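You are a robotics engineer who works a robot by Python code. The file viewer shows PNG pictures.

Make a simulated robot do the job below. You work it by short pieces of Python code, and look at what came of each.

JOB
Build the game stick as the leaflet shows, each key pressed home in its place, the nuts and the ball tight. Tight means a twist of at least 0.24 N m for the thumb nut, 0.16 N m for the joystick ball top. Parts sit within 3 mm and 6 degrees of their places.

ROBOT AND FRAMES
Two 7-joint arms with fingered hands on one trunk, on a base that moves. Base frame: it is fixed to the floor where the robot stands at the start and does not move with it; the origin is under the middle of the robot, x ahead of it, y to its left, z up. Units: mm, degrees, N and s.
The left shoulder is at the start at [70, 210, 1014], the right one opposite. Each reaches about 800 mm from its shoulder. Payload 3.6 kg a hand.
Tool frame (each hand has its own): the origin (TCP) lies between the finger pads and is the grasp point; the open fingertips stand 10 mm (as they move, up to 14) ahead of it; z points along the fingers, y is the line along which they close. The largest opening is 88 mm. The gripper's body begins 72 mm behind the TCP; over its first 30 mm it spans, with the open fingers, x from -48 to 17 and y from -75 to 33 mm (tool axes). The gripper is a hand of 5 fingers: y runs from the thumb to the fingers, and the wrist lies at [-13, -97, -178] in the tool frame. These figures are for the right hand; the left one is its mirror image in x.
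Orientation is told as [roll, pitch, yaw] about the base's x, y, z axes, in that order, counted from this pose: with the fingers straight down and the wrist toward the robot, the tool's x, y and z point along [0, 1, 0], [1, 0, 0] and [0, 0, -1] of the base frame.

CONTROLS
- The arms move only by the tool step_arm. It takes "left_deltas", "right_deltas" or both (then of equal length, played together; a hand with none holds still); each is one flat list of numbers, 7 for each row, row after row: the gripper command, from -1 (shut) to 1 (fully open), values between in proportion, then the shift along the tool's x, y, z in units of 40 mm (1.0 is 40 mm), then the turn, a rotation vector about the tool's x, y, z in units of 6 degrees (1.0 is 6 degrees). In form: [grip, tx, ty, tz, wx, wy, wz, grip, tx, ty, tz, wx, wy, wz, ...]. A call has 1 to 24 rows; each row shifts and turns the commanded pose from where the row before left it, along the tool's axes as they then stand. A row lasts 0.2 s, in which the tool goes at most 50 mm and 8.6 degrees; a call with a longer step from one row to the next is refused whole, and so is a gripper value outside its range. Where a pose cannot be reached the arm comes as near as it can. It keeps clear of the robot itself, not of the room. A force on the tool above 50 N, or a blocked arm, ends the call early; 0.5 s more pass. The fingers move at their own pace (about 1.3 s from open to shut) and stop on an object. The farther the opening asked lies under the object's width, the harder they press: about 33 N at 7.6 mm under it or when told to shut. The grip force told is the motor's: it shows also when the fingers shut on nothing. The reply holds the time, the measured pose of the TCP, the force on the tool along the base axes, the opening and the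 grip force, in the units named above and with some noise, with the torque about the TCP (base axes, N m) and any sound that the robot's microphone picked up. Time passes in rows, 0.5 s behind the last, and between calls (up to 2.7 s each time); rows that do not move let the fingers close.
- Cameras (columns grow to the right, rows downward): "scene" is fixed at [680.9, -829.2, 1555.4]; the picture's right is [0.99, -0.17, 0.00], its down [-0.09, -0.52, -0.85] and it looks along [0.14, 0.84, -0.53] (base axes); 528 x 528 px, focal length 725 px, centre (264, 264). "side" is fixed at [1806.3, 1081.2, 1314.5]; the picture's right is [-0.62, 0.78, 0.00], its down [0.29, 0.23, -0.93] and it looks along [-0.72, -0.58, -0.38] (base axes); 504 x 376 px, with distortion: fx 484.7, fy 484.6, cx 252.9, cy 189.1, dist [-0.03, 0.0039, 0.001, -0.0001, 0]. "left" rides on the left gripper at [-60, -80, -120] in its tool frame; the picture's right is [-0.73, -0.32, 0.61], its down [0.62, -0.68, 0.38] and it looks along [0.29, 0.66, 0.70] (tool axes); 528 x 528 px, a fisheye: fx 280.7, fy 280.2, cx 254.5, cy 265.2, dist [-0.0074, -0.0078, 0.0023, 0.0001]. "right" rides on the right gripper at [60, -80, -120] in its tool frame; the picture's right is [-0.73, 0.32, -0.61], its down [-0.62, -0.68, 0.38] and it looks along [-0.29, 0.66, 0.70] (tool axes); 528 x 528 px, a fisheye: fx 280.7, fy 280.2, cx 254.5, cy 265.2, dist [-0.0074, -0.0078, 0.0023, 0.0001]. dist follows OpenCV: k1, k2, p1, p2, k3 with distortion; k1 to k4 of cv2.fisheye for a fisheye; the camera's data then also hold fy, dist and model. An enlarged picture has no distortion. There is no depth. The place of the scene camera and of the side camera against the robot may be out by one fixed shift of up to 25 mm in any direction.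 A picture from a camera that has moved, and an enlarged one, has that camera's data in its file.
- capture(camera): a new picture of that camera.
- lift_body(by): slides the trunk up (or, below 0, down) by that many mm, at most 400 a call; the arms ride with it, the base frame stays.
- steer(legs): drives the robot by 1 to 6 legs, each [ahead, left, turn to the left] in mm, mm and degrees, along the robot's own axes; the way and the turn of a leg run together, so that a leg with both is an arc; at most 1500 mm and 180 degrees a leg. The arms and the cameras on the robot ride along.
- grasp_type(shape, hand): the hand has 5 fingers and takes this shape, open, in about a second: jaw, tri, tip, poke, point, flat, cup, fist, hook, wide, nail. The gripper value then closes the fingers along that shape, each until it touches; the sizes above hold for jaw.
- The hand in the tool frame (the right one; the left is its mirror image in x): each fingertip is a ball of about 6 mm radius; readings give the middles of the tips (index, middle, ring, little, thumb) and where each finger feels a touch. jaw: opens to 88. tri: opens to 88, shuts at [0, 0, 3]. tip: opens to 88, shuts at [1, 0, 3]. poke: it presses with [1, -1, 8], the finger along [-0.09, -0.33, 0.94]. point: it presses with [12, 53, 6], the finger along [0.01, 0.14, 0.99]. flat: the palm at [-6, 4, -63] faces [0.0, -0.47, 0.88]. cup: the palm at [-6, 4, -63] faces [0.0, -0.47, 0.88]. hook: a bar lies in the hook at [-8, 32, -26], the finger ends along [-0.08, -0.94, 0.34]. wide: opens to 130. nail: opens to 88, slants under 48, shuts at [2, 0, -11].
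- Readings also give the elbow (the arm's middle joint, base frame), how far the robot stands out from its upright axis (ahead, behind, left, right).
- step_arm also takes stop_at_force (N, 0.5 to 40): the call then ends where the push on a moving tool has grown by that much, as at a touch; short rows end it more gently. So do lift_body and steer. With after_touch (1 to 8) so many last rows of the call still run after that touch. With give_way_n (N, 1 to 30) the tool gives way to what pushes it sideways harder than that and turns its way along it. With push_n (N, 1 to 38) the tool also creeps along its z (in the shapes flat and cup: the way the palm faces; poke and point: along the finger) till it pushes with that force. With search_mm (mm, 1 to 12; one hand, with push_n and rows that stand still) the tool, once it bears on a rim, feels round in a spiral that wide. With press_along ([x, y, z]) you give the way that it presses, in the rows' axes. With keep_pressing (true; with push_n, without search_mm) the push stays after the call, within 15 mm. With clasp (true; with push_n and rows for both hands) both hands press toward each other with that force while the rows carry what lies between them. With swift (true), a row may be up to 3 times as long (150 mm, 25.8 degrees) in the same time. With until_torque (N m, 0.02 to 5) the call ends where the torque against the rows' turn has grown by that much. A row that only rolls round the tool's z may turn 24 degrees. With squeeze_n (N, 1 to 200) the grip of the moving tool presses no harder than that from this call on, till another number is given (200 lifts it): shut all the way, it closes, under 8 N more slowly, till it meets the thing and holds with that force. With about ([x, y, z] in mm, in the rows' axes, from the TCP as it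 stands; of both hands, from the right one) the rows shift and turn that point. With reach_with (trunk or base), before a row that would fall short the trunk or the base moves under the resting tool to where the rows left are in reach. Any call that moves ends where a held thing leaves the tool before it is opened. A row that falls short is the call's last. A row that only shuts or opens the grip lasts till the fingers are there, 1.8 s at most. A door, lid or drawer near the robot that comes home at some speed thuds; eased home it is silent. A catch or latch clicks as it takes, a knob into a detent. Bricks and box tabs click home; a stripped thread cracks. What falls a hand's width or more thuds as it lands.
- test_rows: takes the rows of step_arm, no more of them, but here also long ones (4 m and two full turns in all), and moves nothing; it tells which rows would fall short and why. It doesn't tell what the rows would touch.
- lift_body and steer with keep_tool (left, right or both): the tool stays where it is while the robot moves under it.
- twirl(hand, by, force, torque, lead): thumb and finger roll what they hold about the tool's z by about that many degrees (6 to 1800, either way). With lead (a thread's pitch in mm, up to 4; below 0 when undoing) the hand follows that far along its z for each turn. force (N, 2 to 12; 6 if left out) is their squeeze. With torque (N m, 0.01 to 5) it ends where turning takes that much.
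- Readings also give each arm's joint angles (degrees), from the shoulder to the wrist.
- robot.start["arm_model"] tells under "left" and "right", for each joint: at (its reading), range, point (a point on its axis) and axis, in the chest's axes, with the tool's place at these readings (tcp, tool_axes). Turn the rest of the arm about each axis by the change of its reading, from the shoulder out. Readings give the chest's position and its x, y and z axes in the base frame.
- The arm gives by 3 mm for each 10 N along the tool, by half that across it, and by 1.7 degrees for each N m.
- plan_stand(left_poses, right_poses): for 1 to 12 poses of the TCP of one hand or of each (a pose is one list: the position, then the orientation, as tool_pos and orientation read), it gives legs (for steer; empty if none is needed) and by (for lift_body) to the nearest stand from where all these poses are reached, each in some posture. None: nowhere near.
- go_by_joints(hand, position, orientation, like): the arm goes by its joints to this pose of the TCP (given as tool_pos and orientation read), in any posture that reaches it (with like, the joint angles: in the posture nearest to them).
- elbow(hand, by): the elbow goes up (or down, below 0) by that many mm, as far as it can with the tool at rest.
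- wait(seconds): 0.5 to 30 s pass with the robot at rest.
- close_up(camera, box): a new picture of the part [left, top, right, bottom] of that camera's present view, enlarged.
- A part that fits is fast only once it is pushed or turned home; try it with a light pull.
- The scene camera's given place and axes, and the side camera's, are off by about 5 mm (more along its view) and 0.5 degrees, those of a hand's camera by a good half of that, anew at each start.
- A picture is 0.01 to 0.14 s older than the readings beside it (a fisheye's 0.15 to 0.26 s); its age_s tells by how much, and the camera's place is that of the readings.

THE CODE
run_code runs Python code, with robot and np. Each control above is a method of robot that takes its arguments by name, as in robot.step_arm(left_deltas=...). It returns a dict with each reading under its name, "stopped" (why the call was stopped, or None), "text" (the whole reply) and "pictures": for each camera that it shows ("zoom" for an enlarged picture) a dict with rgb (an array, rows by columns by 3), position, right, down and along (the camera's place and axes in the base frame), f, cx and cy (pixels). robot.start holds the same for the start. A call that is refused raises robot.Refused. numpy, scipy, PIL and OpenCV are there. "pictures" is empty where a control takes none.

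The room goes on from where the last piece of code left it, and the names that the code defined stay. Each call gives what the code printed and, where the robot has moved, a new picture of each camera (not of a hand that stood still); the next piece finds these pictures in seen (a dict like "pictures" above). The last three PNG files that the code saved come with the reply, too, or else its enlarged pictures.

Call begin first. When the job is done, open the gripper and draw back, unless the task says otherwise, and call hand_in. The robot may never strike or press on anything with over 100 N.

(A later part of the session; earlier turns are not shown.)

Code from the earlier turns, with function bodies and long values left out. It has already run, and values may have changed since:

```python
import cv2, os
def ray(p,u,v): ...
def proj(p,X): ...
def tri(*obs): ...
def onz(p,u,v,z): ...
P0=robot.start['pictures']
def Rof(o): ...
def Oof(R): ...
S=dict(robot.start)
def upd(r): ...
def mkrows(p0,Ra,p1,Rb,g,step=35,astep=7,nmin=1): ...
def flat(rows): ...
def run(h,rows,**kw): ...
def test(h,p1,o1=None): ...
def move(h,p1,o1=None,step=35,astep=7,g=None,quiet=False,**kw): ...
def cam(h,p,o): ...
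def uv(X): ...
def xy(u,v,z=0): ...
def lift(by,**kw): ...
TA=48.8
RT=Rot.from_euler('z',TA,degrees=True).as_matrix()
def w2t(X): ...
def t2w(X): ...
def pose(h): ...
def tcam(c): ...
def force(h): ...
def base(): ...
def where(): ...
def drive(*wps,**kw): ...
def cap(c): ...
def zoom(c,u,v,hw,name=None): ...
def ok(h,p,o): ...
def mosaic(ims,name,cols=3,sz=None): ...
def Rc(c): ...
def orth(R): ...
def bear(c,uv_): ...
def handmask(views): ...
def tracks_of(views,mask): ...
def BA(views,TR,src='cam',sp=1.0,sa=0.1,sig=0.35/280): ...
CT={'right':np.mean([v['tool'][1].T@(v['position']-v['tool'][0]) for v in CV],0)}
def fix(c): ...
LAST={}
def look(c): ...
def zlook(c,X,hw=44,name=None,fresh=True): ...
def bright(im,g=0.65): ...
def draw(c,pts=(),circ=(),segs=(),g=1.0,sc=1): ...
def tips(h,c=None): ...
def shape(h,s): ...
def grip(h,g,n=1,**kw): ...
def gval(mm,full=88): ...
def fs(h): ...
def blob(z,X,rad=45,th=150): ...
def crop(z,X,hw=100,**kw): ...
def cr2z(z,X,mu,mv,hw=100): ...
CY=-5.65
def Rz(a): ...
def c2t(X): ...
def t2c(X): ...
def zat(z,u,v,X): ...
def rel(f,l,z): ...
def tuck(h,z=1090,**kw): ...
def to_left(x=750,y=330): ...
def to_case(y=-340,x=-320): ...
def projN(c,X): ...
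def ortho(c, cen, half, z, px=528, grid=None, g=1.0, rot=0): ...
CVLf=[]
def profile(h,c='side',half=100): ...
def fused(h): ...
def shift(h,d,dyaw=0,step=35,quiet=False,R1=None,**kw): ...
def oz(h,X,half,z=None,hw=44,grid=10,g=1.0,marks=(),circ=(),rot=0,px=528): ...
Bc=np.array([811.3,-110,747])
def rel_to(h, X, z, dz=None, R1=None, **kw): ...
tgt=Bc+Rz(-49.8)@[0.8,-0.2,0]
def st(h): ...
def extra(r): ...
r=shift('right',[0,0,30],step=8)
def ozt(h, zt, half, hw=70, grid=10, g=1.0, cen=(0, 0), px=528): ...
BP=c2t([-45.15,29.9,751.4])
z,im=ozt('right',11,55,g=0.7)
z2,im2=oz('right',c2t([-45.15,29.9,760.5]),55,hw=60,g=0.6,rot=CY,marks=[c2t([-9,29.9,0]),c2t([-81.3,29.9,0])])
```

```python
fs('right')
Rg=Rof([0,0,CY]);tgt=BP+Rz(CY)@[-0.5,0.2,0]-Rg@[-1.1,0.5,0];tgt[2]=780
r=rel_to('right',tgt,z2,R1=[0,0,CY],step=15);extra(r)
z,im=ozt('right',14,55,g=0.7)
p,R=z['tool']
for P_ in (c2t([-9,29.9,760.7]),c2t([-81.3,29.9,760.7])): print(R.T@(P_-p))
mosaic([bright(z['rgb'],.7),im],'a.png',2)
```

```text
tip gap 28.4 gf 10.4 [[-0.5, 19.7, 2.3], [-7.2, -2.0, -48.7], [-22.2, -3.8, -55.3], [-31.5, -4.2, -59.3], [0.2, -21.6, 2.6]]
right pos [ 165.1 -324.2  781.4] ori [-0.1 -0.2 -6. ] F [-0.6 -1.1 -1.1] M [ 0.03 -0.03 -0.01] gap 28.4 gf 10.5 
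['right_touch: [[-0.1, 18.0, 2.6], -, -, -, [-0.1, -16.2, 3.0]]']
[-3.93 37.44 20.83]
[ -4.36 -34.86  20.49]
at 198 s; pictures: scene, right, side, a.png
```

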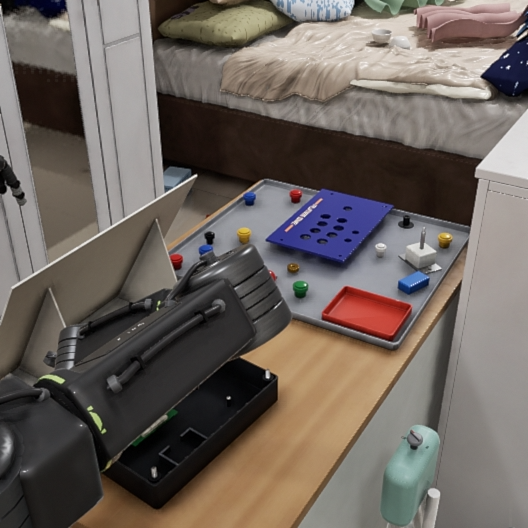

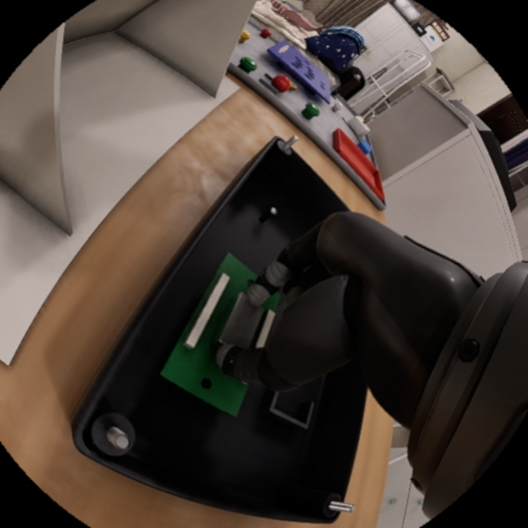

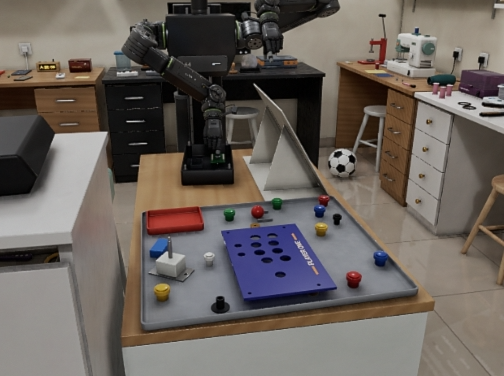

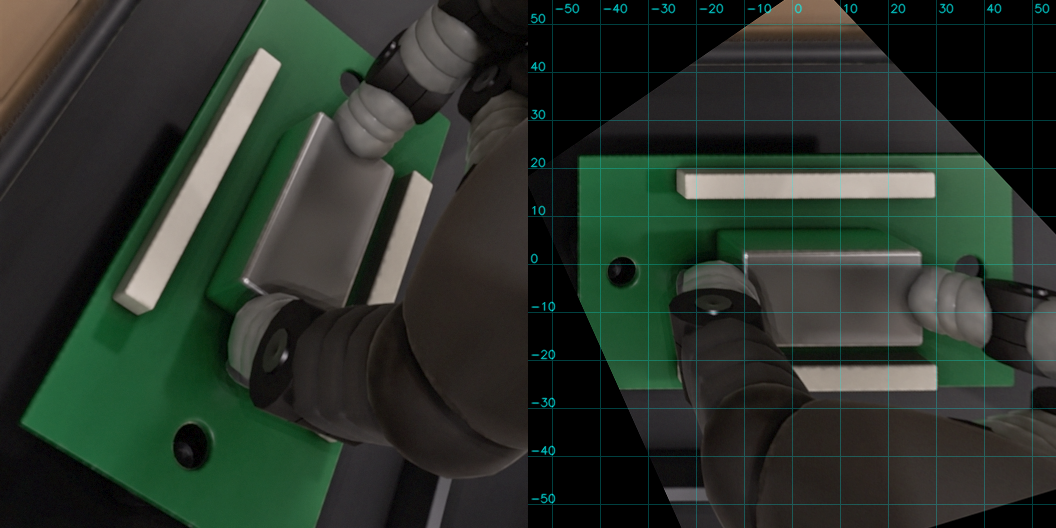

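```python
STUD={'NL':(-126.6,68),'NR':(-126.6,-68),'FL':(126.6,68),'FR':(126.6,-68)}
def chk(h,feats,half=12,g=0.7,px=264,fresh=True):
    if fresh: look(h)
    ims=[]
    for X,rads in feats:
        zz=zlook(h,X,44,fresh=False);im=ortho(zz,X,half,X[2],px=px,g=g);s=2*half/px
        for r_ in rads: cv2.circle(im,(int((px/2-0.5)*16),)*2,int(r_/s*16),(255,0,255),1,cv2.LINE_AA,4)
        for k in range(-int(half),int(half)+1):
            u=int(round(px/2-0.5+k/s));L=6 if k%5==0 else 3
            cv2.line(im,(u,px//2-L),(u,px//2+L),(0,255,255),1) if abs(k)>4 or k==0 else None
            cv2.line(im,(px//2-L,u),(px//2+L,u),(0,255,255),1) if abs(k)>4 or k==0 else None
        ims.append(im)
    return zz,ims
shift('right',R@np.array([-2.8,0.5,3]))
zz,ims=chk('right',[(c2t([*STUD['NL'],790.5]),[3,9]),(c2t([*STUD['NL'],806]),[2.2]),(c2t([75.5,38.7,763.7]),[2]),(c2t([*STUD['FL'],790.5]),[3,9])])
z,im=ozt('right',14,12,hw=44,g=0.7,cen=(-1.5,-35.3),px=264,grid=5)
p,R=z['tool']
for P_ in (c2t([-9,29.9,760.7]),c2t([-81.3,29.9,760.7])): print(R.T@(P_-p))
mosaic(ims+[im],'a.png',5)
```

```text
right pos [ 166.2 -328.9  778.5] ori [-0.2 -0.2 -6. ] F [ 0.4  0.3 -0.4] M [-0.04  0.    0.  ] gap 28.4 gf 10.4 
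[ 0.96 36.26 17.95]
[  0.61 -36.04  17.68]
at 199 s; pictures: scene, right, side, a.png
```

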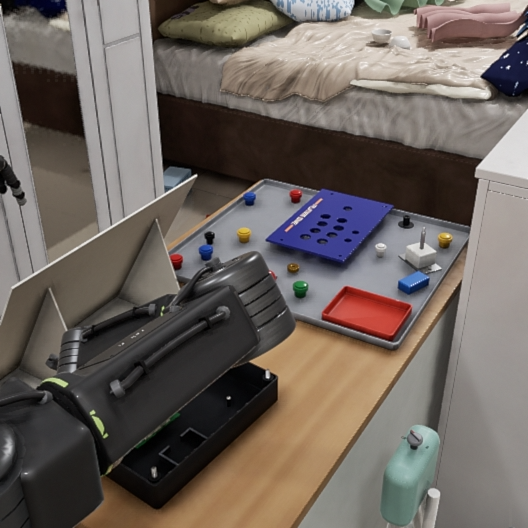

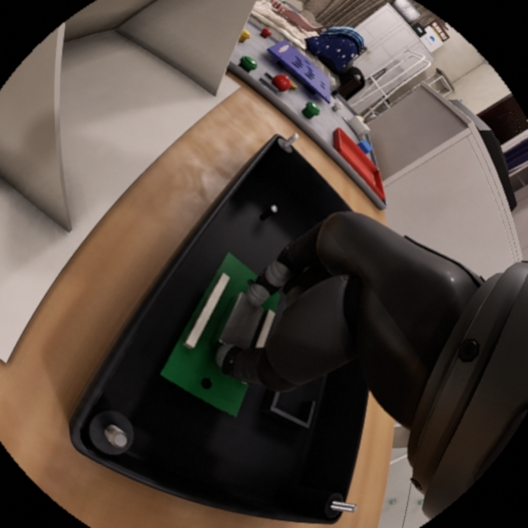

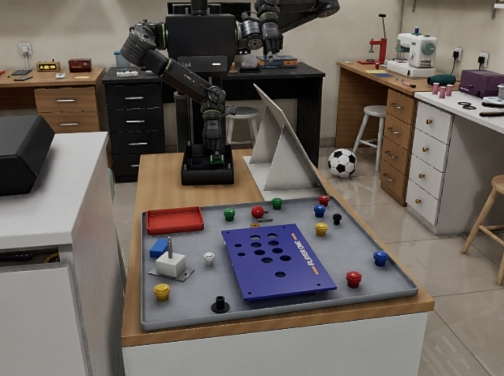

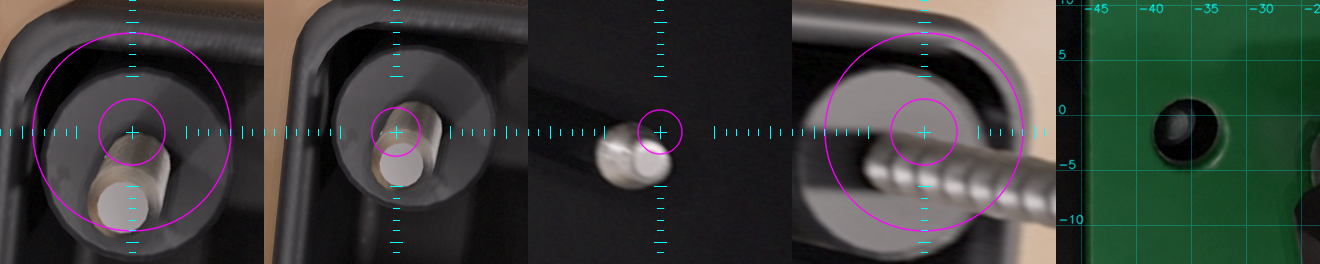

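```python
c=LAST['right'];print('cam-based tool',c['position']-c['tool'][1]@CT['right'],'tool',c['tool'][0],S['robot x, y, heading'],S['chest position'])
shift('right',R@np.array([-0.7,0.5,0]))
r=shift('right',[0,0,-14],step=1.5,stop_at_force=2.5);extra(r)
z,im=ozt('right',14,55,g=0.7)
mosaic([bright(z['rgb'],.7),im],'a.png',2)
```

```text
cam-based tool [ 165.61 -329.25  778.49] tool [ 166.23 -328.95  778.5 ] [334.5, -378.7, 48.7] [335.9, -377.3, 1142.5]
right pos [ 166.3 -329.   778.4] ori [-0.2 -0.3 -6. ] F [-0.5 -0.5 -0.5] M [0.   0.   0.01] gap 28.4 gf 9.9 
right pos [ 166.6 -328.9  777. ] ori [-0.2 -0.4 -6. ] F [-0.1 -0.5  0.9] M [ 0.01 -0.02 -0.01] gap 28.7 gf 9.9 STOP stopped in row 4 (right hand): the force on the tool changed by as much as was asked; the commanded pose now l
['right_touch: [[0.3, 17.2, 2.5], -, -, -, [0.2, -17.1, 2.4]]', "stopped in row 4 (right hand): the force on the tool changed by as much as was asked; the commanded pose now lies on the row's line, as far along as the tool got"]
at 200 s; pictures: scene, side, a.png
```

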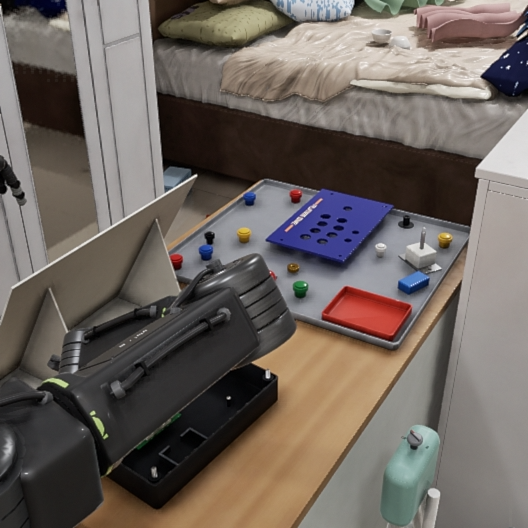

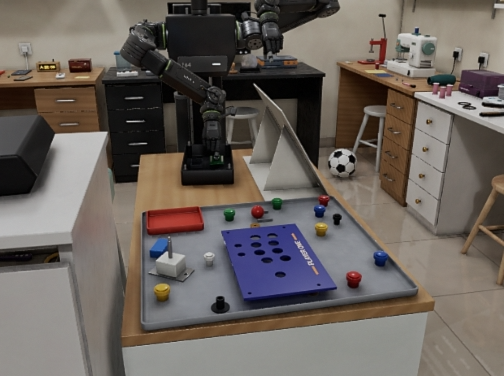

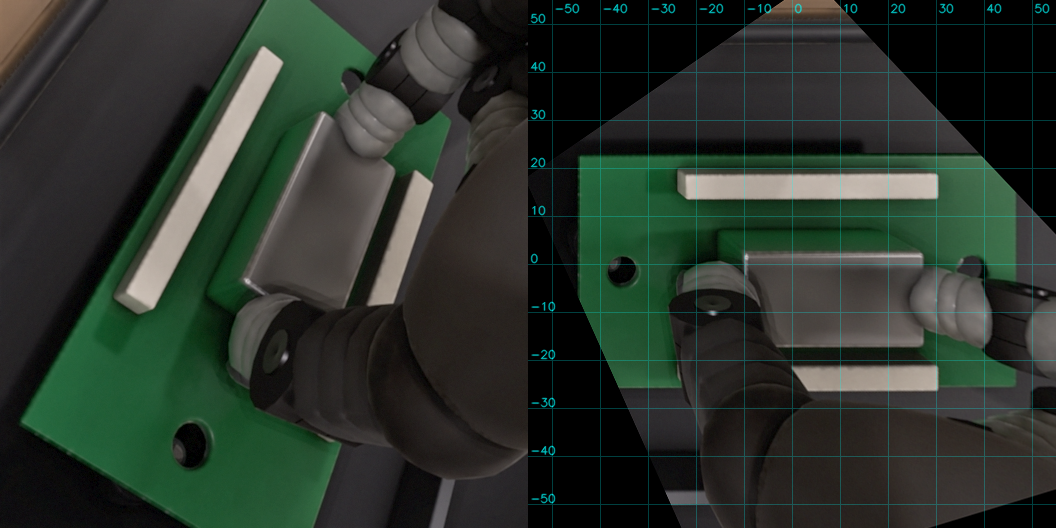

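```python
z,im=ozt('right',15.7,8,hw=44,g=0.6,cen=(-2.2,-35.0),px=400,grid=2)
z,im2=ozt('right',15.7,8,hw=44,g=0.6,cen=(-2.2,38.0),px=400,grid=2)
zz,ims=chk('right',[(c2t([*STUD['NL'],790.5]),[3,9])],px=400)
mosaic([im,im2]+ims,'a.png',3)
p,R=zz['tool']
for P_ in (c2t([-9,29.9,760.7]),c2t([-81.3,29.9,760.7])): print(R.T@(P_-p))
```

```text
[ 0.92 34.4  15.76]
[  0.49 -37.89  15.33]
at 200 s; pictures: a.png
```

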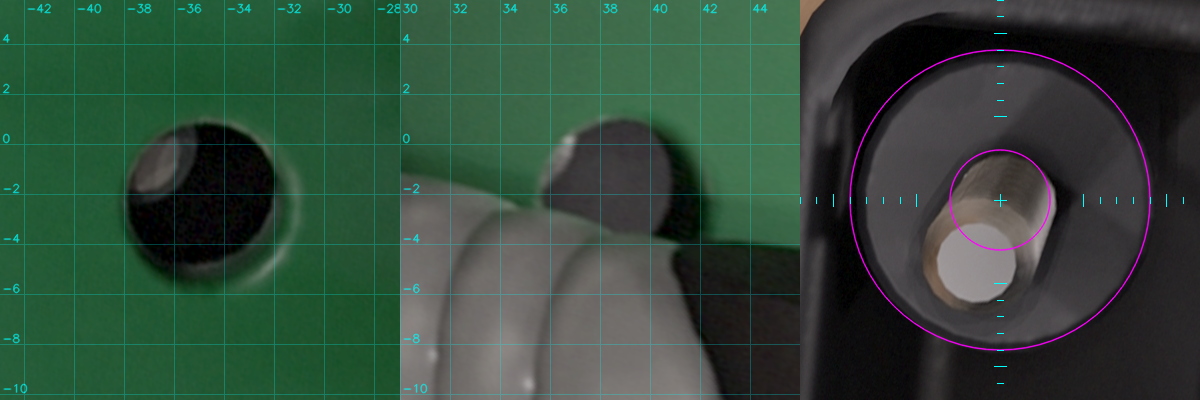

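```python
SET={'t':-1}
def settle(s=0.5):
    if S['t']!=SET['t']:
        stp=S.get('stopped');upd(robot.wait(seconds=s));SET['t']=S['t'];S['stopped']=stp
def look(c):
    settle();p=cap(c);LAST[c]=p;return fix(p)
shift('right',R@np.array([1.9,-2.4,-1]))
z,im=ozt('right',15.7,8,hw=44,g=0.6,cen=(-2.2,-35.0),px=400,grid=2)
z,im2=ozt('right',15.7,8,hw=44,g=0.6,cen=(-2.2,38.0),px=400,grid=2)
zz,ims=chk('right',[(c2t([*STUD['NL'],790.5]),[3,9])],px=400)
mosaic([im,im2]+ims,'a.png',3)
p,R=zz['tool']
for P_ in (c2t([-9,29.9,760.7]),c2t([-81.3,29.9,760.7])): print(R.T@(P_-p))
```

```text
right pos [ 164.7 -328.   776.1] ori [-0.1 -0.3 -6. ] F [-0.2 -0.1  0.6] M [ 0.02  0.01 -0.01] gap 28.6 gf 10.3 
[-0.13 37.58 16.37]
[ -0.51 -34.72  16.01]
at 201 s; pictures: scene, side, a.png
```

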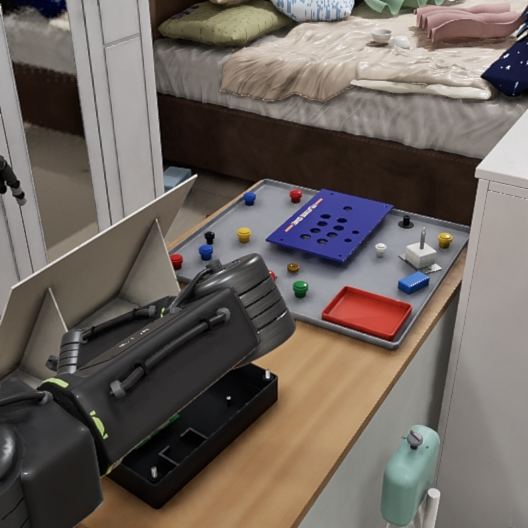

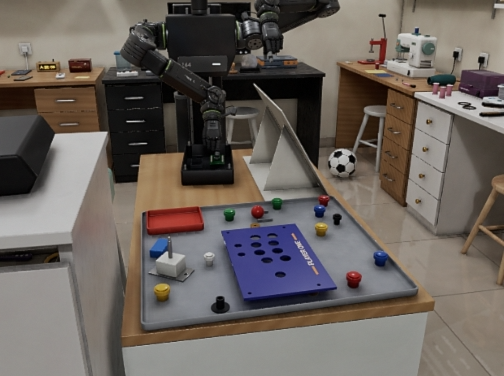

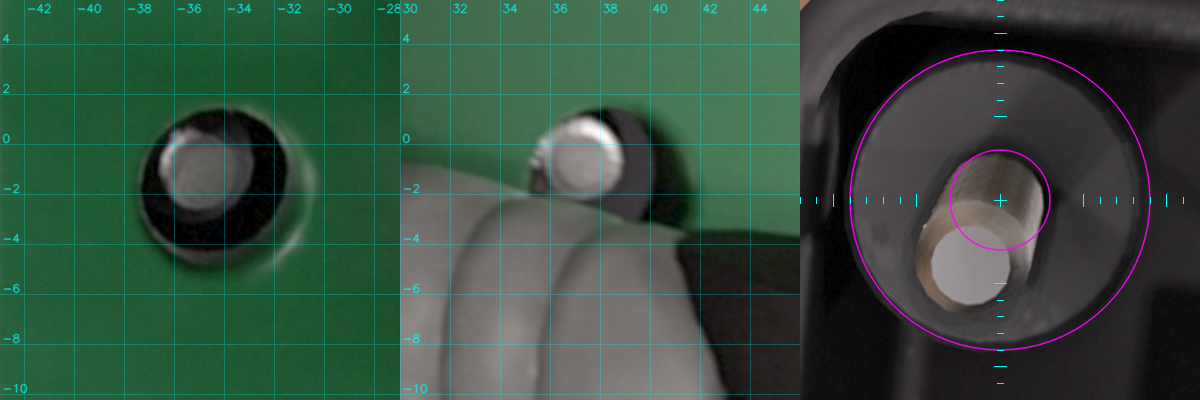

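```python
r=shift('right',[0,0,-16],step=1.5,stop_at_force=3);extra(r)
z,im=ozt('right',13,55,g=0.7);print(z['tool'][0])
mosaic([bright(z['rgb'],.7),im],'a.png',2)
```

```text
right pos [ 164.  -326.9  768.2] ori [ 0.  -0.3 -5.9] F [-0.4 -1.3  2.6] M [-0.   -0.04 -0.02] gap 28.8 gf 9.9 STOP stopped in row 9 (right hand): the force on the tool changed by as much as was asked; the commanded pose now l
['right_touch: [[-0.4, 17.7, 3.0], -, -, -, [0.1, -16.4, 2.0]]', "stopped in row 9 (right hand): the force on the tool changed by as much as was asked; the commanded pose now lies on the row's line, as far along as the tool got"]
[ 164.45 -326.81  767.77]
at 204 s; pictures: scene, right, side, a.png
```

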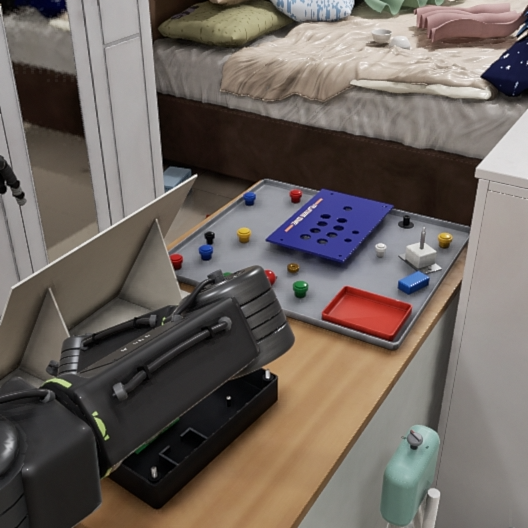

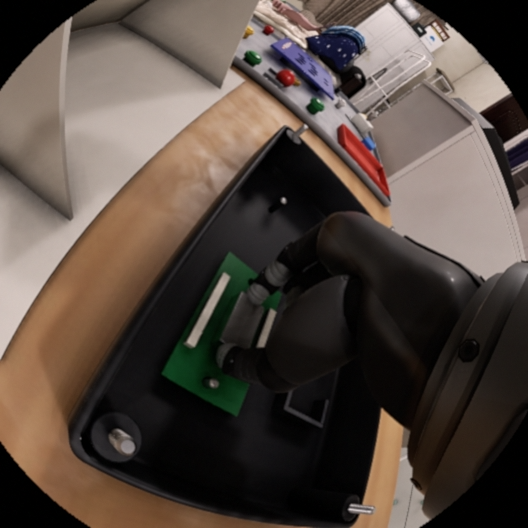

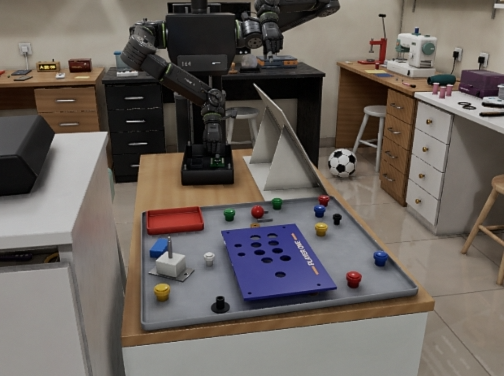

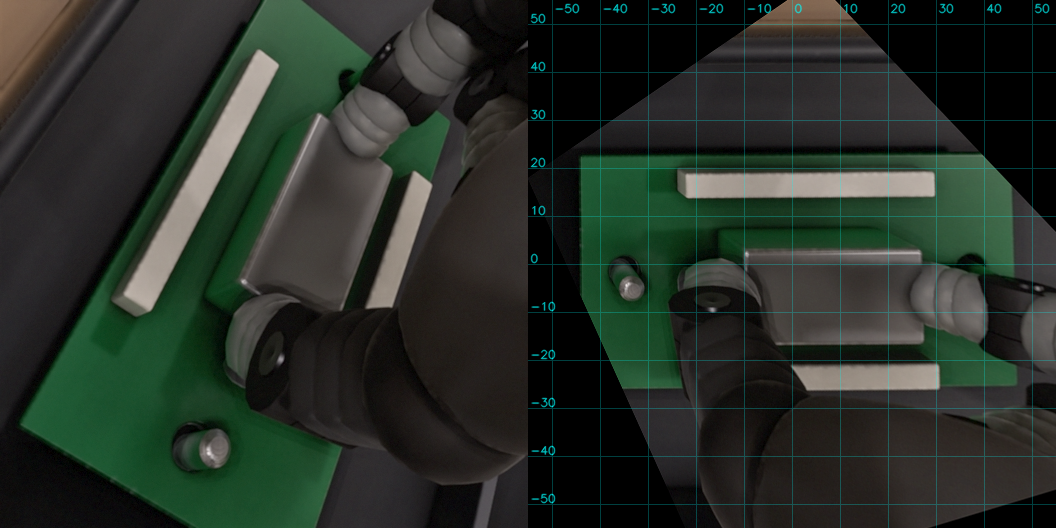

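```python
r=grip('right',gval(44));extra(r)
shift('right',[0,0,25],step=8)
move('right',[180,-390,880],[0,0,5])
z,im=oz('right',c2t([-45.15,29.9,753]),55,hw=60,g=0.7,rot=CY,marks=[c2t([-9,29.9,0]),c2t([-81.3,29.9,0])])
mosaic([bright(z['rgb'],.7),im],'a.png',2)
```

```text
['left_mean force: [-0.22, 0.1, 0.09]', 'right_mean force: [0.35, -0.02, 0.25]']
right pos [ 165.2 -327.6  792.7] ori [-0.1 -0.2 -5.9] F [ 0.1 -0.9  0.1] M [0.   0.   0.03] gap 44.3 gf 0.1 
right pos [ 180.4 -390.3  879.6] ori [ 0.2 -0.3  5.1] F [ 0.1 -0.7 -0.5] M [ 0.01 -0.01 -0.02] gap 44.2 gf 0.0
at 209 s; pictures: scene, right, side, a.png
```

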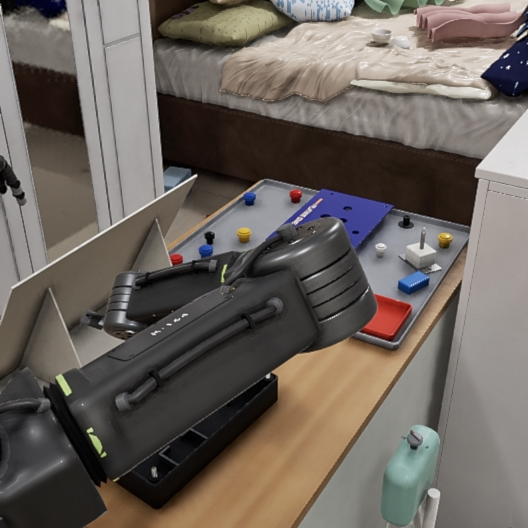

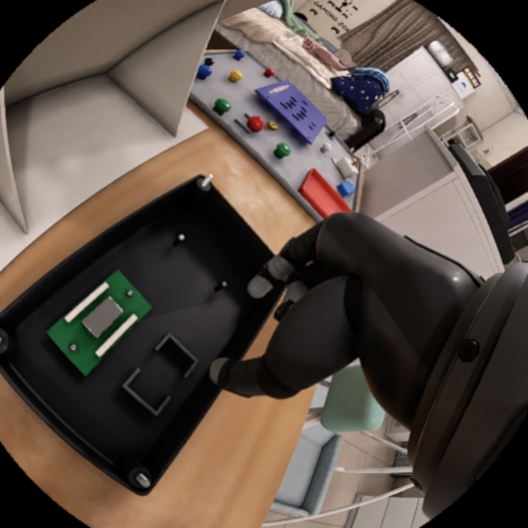

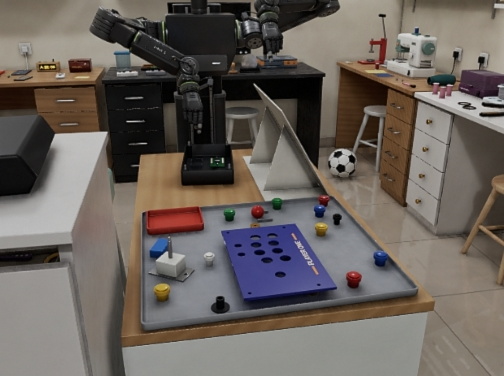

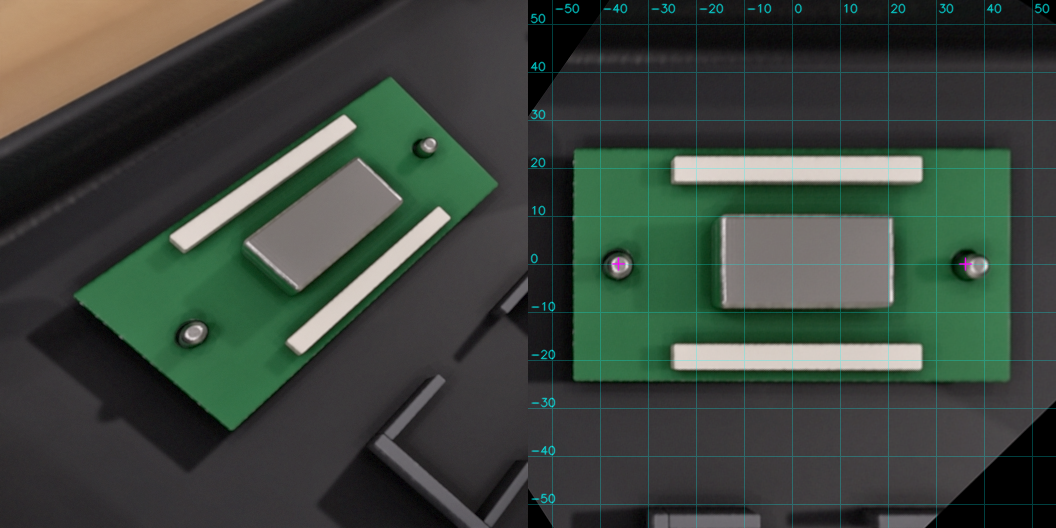

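```python
tuck('right',g=1.0)
b,a=base();drive(('m',-460,b[1]),('t',-90),('m',-460,400),('m',900,400));drive(('t',-90),('m',1400,400))
l=look('left');r_=look('right')
```

```text
right pos [ 123.2 -537.8 1091.8] ori [0.  0.3 0.1] F [-0.7 -0.2 -0.4] M [0.01 0.01 0.01] gap 85.2 gf 0.0 
base [906. 396.] heading -91.8 chest z 1146.8 stop None
base [1400.  404.] heading -89.3 chest z 1147.2 stop None
at 232 s; pictures: scene, right, left, side
```

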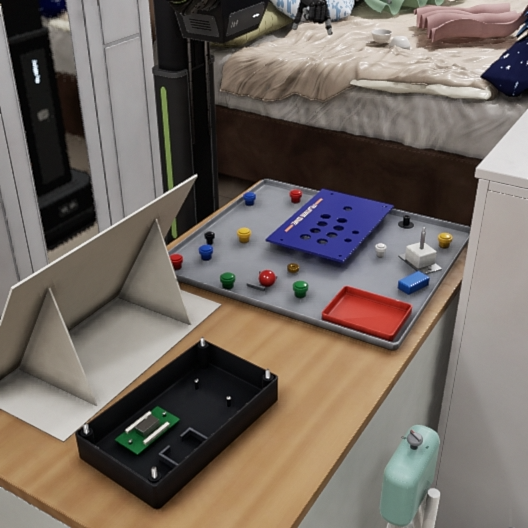

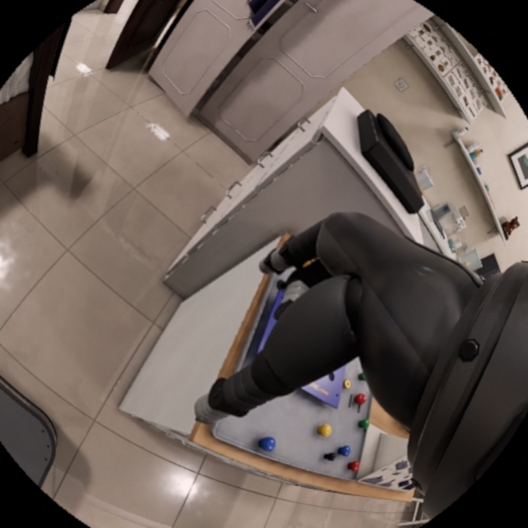

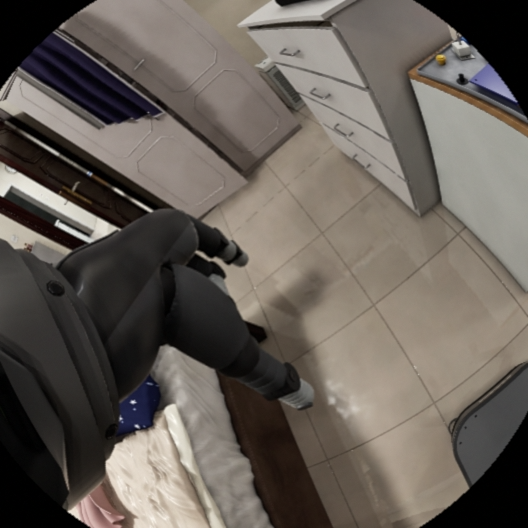

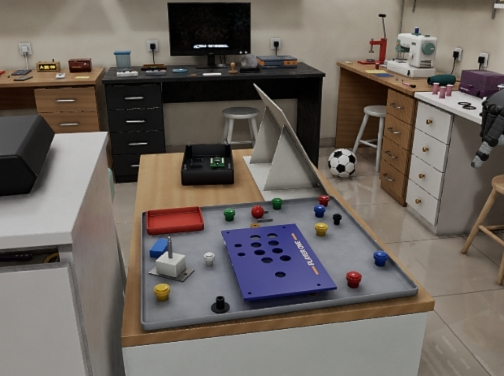

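```python
print('bed foot',onz(l,265,338,0),onz(r_,33,152,0),'bed rail',[onz(l,u,v,150).round() for u,v in[(285,410),(330,520)]])
print('cab floor',onz(l,421,215,0),onz(r_,165,278,0),'top',tri((l,323,20),(r_,322,130)))
sdT=tcam(P0['side']);scT=tcam(P0['scene'])
print('device',tri((r_,366,109),(sdT,0,116)),tri((r_,420,203),(sdT,55,133)), [onz(sdT,u,v,1030).round() for u,v in[(28,193),(107,132),(72,240)]])
print(robot.plan_stand(right_poses=[[*t2w([755,-505,770]),0,0,165+TA]])['text'])
```

```text
bed foot [2189.69 -620.98    0.  ] [2190.45 -663.95    0.  ] bed rail [array([2152., -182.,  150.]), array([2158.,  359.,  150.])]
cab floor [1160.53 -627.65    0.  ] [1171.57 -648.03    0.  ] top (array([1185.55, -639.31, 1006.19]), array([3.63, 3.63]))
device (array([1149.4 , -676.7 , 1152.78]), array([28.53, 28.53])) (array([ 853.91, -685.7 , 1083.81]), array([2.69, 2.69])) [array([1013., -703., 1030.]), array([ 671., -617., 1030.]), array([1185., -610., 1030.])]
legs: [[525.0, -75.0, 0.0]]
by: 0.0
at 232 s; pictures: scene, side
```

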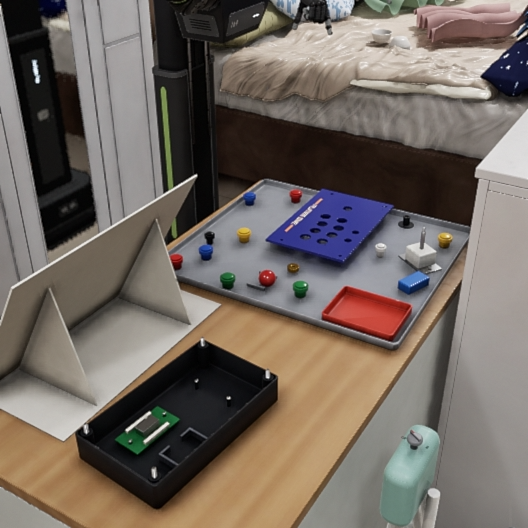

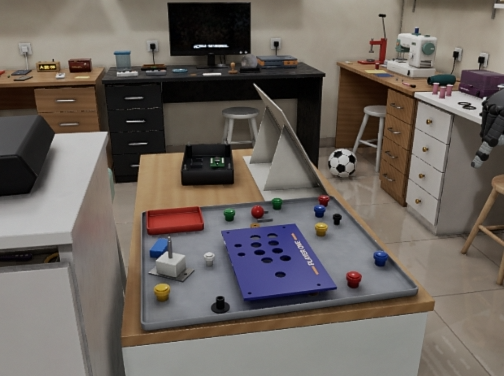

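```python
def parkL():
    b,a=base();move('left',rel(470,370,1290),[0,-40,a+10])
b,a=base();print(test('left',rel(470,370,1290),[0,-40,a+10]))
parkL();print('elbow',Rz(a).T@(w2t(S['left_elbow'])-b),S['left_joint angles'],S['stands out'])
```

```text
every row is in reach
left fingertips at the last pose, as now bent (base frame): [[1540.0, 1358.0, 1319.0], [1487.0, 1399.0, 1318.0], [1488.0, 1413.0, 1321.0], [1489.0, 1424.0, 1325.0], [1474.0, 1397.0, 1256.0]]
left pos [1775.7  -60.3 1291. ] ori [  0.1 -39.8 -79.3] F [-0.1 -0.3 -0.9] M [0.   0.03 0.04] gap 82.2 gf 0.1 
elbow [ 103.89  510.74 1196.  ] [150.3, 84.1, -105.1, 123.4, 62.7, -72.0, 48.9] [519.0, 267.0, 580.0, 532.0]
at 234 s; pictures: scene, left, side
```

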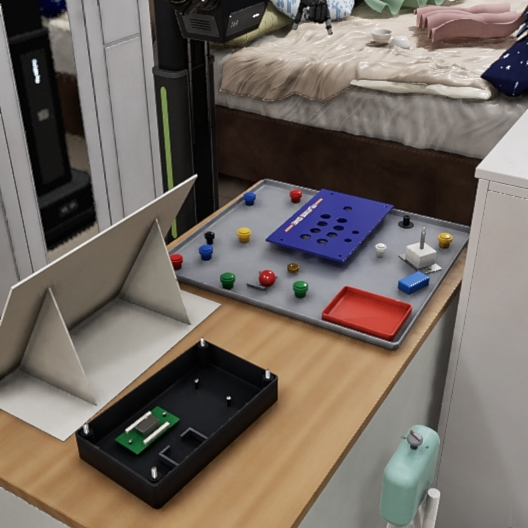

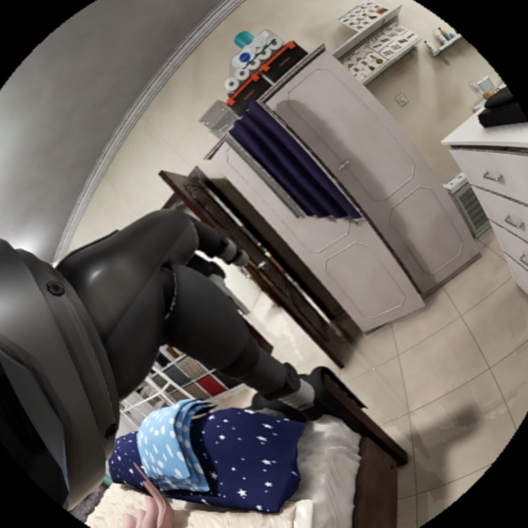

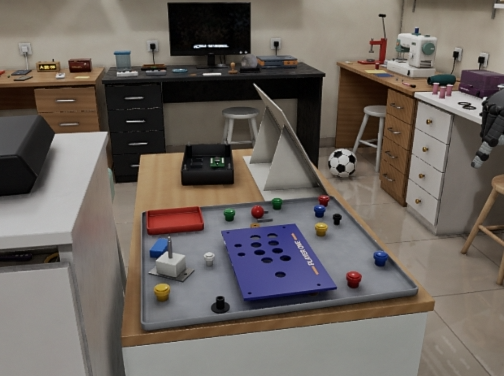

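```python
r=upd(robot.elbow(hand='left',by=70));b,a=base();print('elbow',Rz(a).T@(w2t(S['left_elbow'])-b))
drive(('m',1520,150),('t',180));drive(('t',180),('m',1520,-290))
l2=look('left');r2=look('right')
```

```text
elbow [  98.64  512.57 1200.9 ]
base [1523.  155.] heading 179.4 chest z 1148.6 stop None
base [1512. -291.] heading 179.8 chest z 1147.6 stop None
at 245 s; pictures: scene, right, left, side
```

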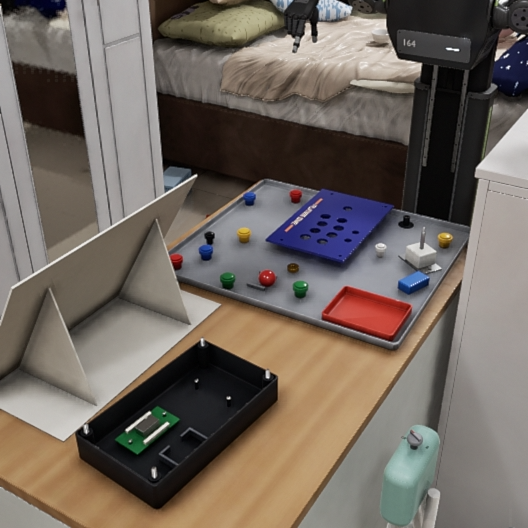

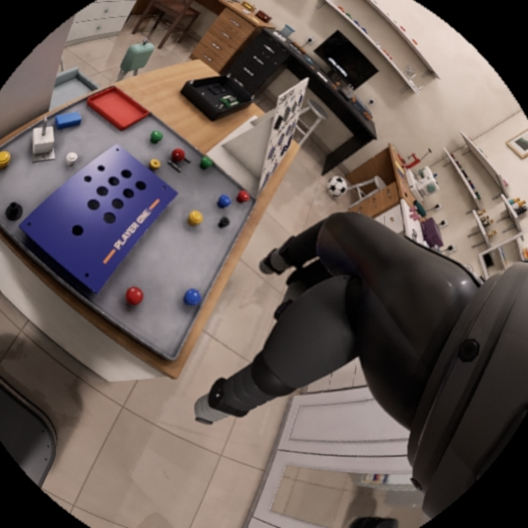

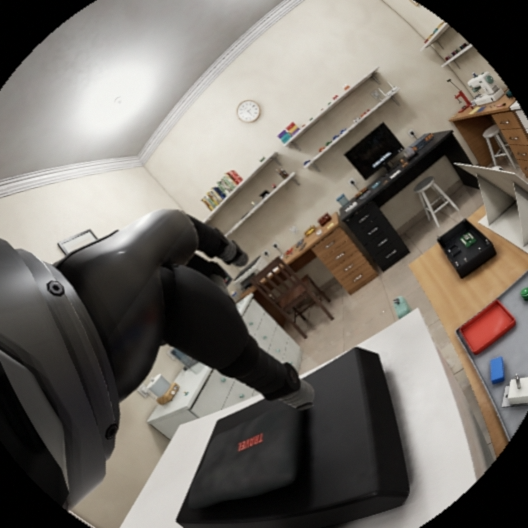

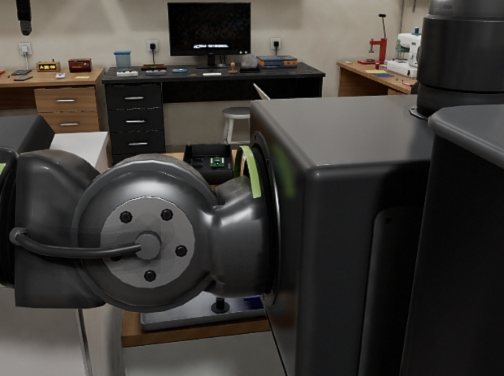

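```python
drive(('m',1335,-295))
for p,o in [([850,-400,900],[0,0,170]),([755,-505,850],[0,0,165]),([755,-505,765],[0,0,165])]: print(test('right',p,o)[:300])
move('right',[860,-390,920],[0,0,170])
BA_=np.array([755,-505,760.]);ST_=np.array([858,-490,770.])
za1=zlook('right',BA_,44);zs1=zlook('right',ST_,56)
mosaic([za1,zs1],'a.png',2)
```

```text
base [1339. -296.] heading 179.6 chest z 1147.8 stop None
every row is in reach
right fingertips at the last pose, as now bent (base frame): [[1116.0, 430.0, 898.0], [1151.0, 467.0, 940.0], [1145.0, 480.0, 947.0], [1140.0, 487.0, 952.0], [1192.0, 491.0, 899.0]]
right hand would fall short: row 10 (row 10: joint 2, 6 at its end (1 is at the shoulder); short by 38.0 mm and 1.0 degrees; no clear posture reaches the last pose from here; it does with the base 71.0 mm ahead and 71.0 to the left; it does with the tool turned by [-25.0, -17.0, 0.0] degrees about t
right hand would fall short: row 10, 11 (row 10: joint 2 at its end (1 is at the shoulder); short by 11.0 mm and 0.0 degrees; no clear posture reaches the last pose from here; it does with the base 71.0 mm ahead and 71.0 to the left; with reach_with the robot looks for a place from which the rows ar
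right pos [ 862.  -391.8  920.6] ori [ -0.2  -0.4 170.2] F [ 0.3  0.5 -0.3] M [-0.03  0.    0.01] gap 85.2 gf 0.1
at 251 s; pictures: scene, right, left, side, a.png
```

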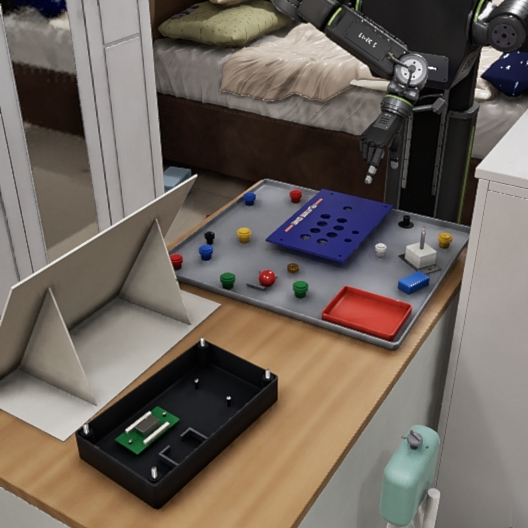

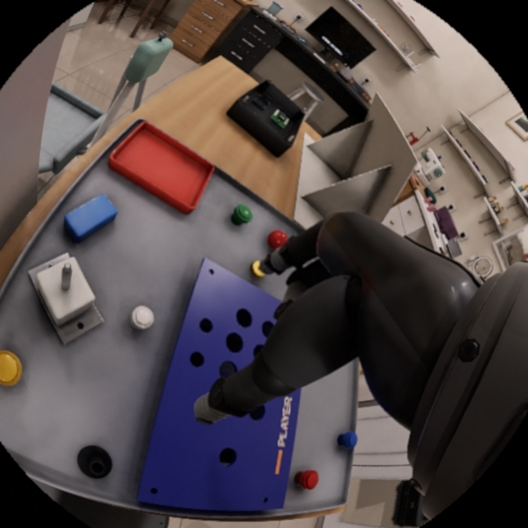

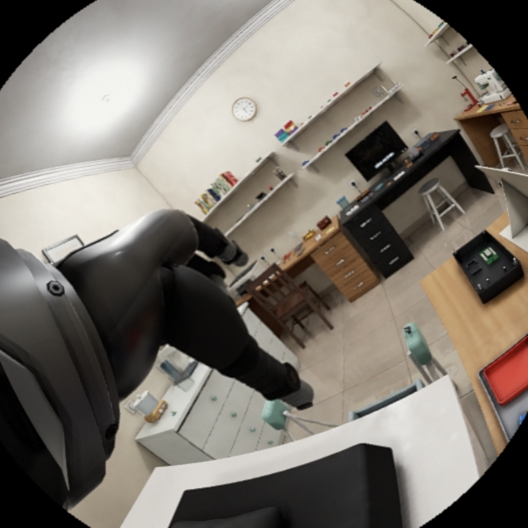

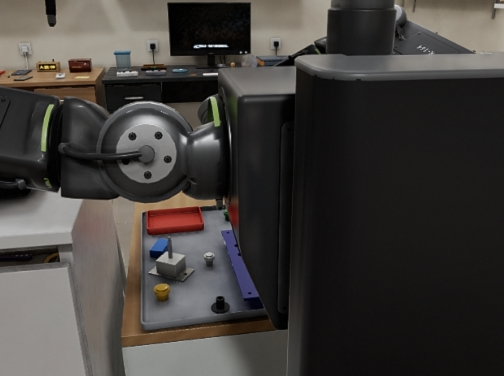

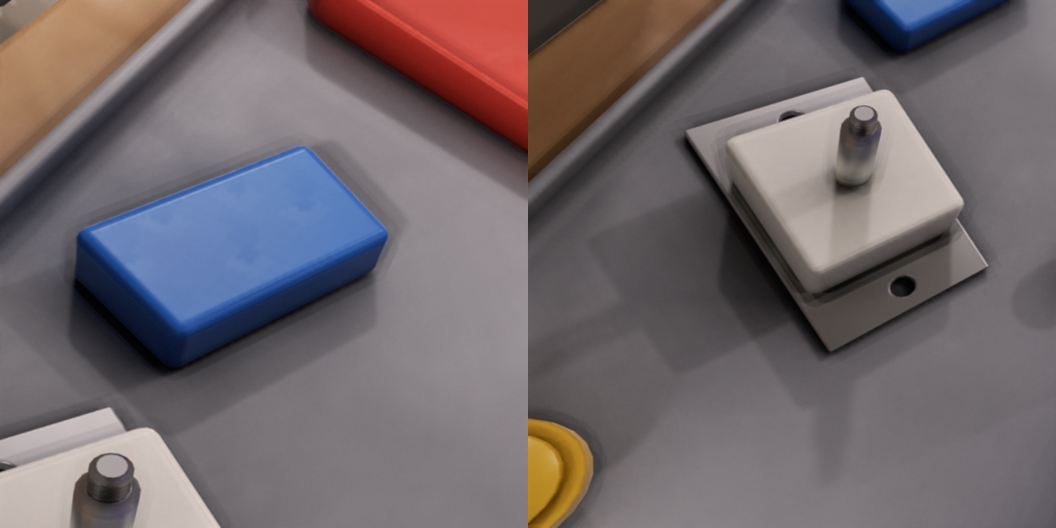

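```python
shape('right','tri')
for p,o in [([800,-450,920],[0,0,-130]),([755,-505,860],[0,0,-105]),([755,-505,765],[0,0,-105])]: print(test('right',p,o)[:200])
move('right',[800,-440,920],[0,0,-130])
za2=zlook('right',BA_,44);zs2=zlook('right',ST_,60)
mosaic([za2,zs2],'a.png',2)
```

```text
tri [[6.3, 45.5, 2.2], [-8.1, 44.4, 3.8], [-21.0, -6.0, -48.3], [-30.2, -8.0, -52.0], [0.1, -49.9, 0.2]] 85.2
every row is in reach
right fingertips at the last pose, as now bent (base frame): [[1169.0, 345.0, 917.0], [1154.0, 344.0, 915.0], [1133.0, 392.0, 966.0], [1124.0, 391.0, 971.0], [1147.0, 438.0, 918.
right hand would fall short: row 10 (row 10: joint 2 at its end (1 is at the shoulder); short by 4.0 mm and 2.0 degrees; the last pose is in reach with the trunk moved by -50.0 mm; with reach_with the
right hand would fall short: row 10 (row 10: joint 2 at its end (1 is at the shoulder); short by 22.0 mm and 8.0 degrees; the last pose is in reach with the trunk moved by -150.0 mm; with reach_with t
right pos [ 798.7 -439.7  918.7] ori [   0.4   -0.1 -130.4] F [ 0.3 -0.2 -0.3] M [ 0.    0.01 -0.01] gap 86.4 gf 0.1
at 256 s; pictures: scene, right, side, a.png
```

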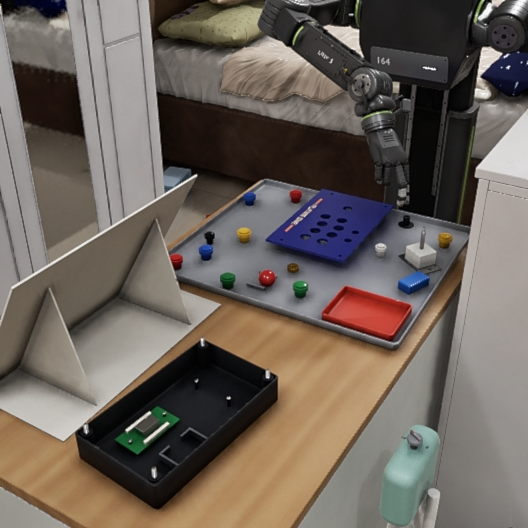

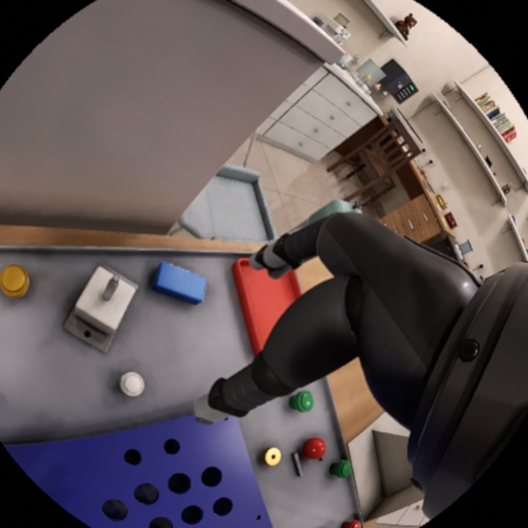

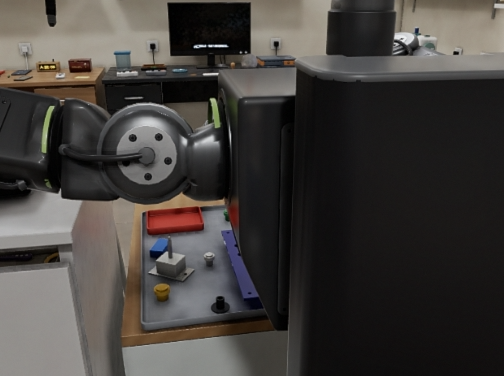

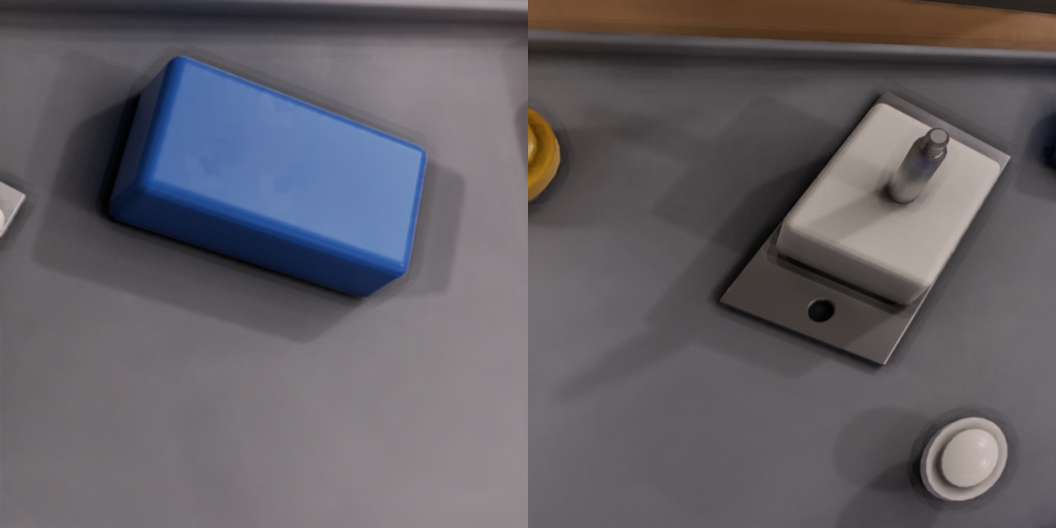

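```python
def T2(za,zb,d,o1=0,o2=0):
    out={}
    for k,(a,b) in d.items():
        X,e=tri((za,a[0]-o1,a[1]),(zb,b[0]-o2,b[1]));out[k]=X;print(k,X.round(1),e[0].round(1))
    return out
def dist_ang(a,b): d=np.array(b)-np.array(a);return round(float(np.linalg.norm(d[:2])),1),round(float(np.degrees(np.arctan2(d[1],d[0]))),1)
A=T2(za1,za2,dict(a=((80,238),(178,58)),b=((303,147),(425,152)),c=((387,233),(405,272)),d=((180,330),(143,187)),d0=((174,368),(110,213))))
print(dist_ang(A['b'],A['a']),dist_ang(A['c'],A['d']),dist_ang(A['a'],A['d']),np.mean([A[k] for k in 'abcd'],0))
B=T2(zs1,zs2,dict(top=((863,113),(938,136)),sb=((853,172),(905,188)),p1=((686,131),(886,93)),p2=((863,78),(1010,157)),p3=((987,266),(884,365)),p4=((829,351),(721,300)),h=((902,286),(821,310)),b1=((728,142),(880,103)),b2=((890,90),(1001,165)),b3=((963,203),(925,286)),b4=((812,275),(783,225))),528,528)
print(dist_ang(B['p1'],B['p4']),dist_ang(B['p3'],B['p4']),dist_ang(B['b1'],B['b4']),dist_ang(B['b3'],B['b4']))
c=fix(LAST['right']);print('cab', [onz(c,u,v,742).round() for u,v in[(100,229),(200,237)]])
```

```text
a [ 775.  -544.7  765. ] 0.6
b [ 720.2 -525.2  763.5] 0.2
c [ 731.8 -497.3  765.8] 0.2
d [ 784.2 -517.9  764.4] 0.2
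d0 [ 787.3 -516.2  753. ] 0.3
(58.1, -19.6) (56.3, -21.4) (28.4, 70.9) [ 752.81 -521.26  764.67]
top [ 845.3 -499.3  831.2] 0.0
sb [ 845.2 -499.3  784.5] 0.3
p1 [ 843.  -547.4  749. ] 0.1
p2 [ 802.4 -520.7  751. ] 0.2
p3 [ 846.6 -450.9  749.1] 0.1
p4 [ 888.2 -477.8  748.2] 0.2
h [ 863.5 -470.7  750.9] 0.0
b1 [ 850.9 -528.7  783.2] 0.2
b2 [ 816.2 -506.1  784.6] 0.4
b3 [ 840.3 -468.7  782.9] 0.1
b4 [ 875.3 -491.4  779.6] 0.1
(83.0, 57.0) (49.5, -33.0) (44.6, 56.8) (41.7, -32.9)
cab [array([ 843., -594.,  742.]), array([ 704., -596.,  742.])]
at 256 s; pictures: none, as the robot has not moved
```

```python
move('right',[860,-380,950],[0,0,-130])
drive(('m',1350,-315),('t',192))
for p,o in [([753,-521,860],[0,0,-110.5]),([753,-521,759],[0,0,-110.5])]: print(test('right',p,o)[:400])
```

```text
right pos [ 859.  -379.8  949.9] ori [  -0.1    0.  -130. ] F [-0.5  0.3 -0.1] M [0.02 0.03 0.  ] gap 86.4 gf 0.1 
base [1350. -315.] heading -168.3 chest z 1146.4 stop None
every row is in reach
right fingertips at the last pose, as now bent (base frame): [[1207.0, 268.0, 857.0], [1196.0, 259.0, 858.0], [1158.0, 301.0, 908.0], [1149.0, 298.0, 913.0], [1155.0, 350.0, 860.0]]
every row is in reach
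right fingertips at the last pose, as now bent (base frame): [[1207.0, 268.0, 756.0], [1196.0, 259.0, 757.0], [1158.0, 301.0, 807.0], [1150.0, 297.0, 812.0], [1155.0, 349.0, 759.0]]
at 259 s; pictures: scene, right, left, side
```

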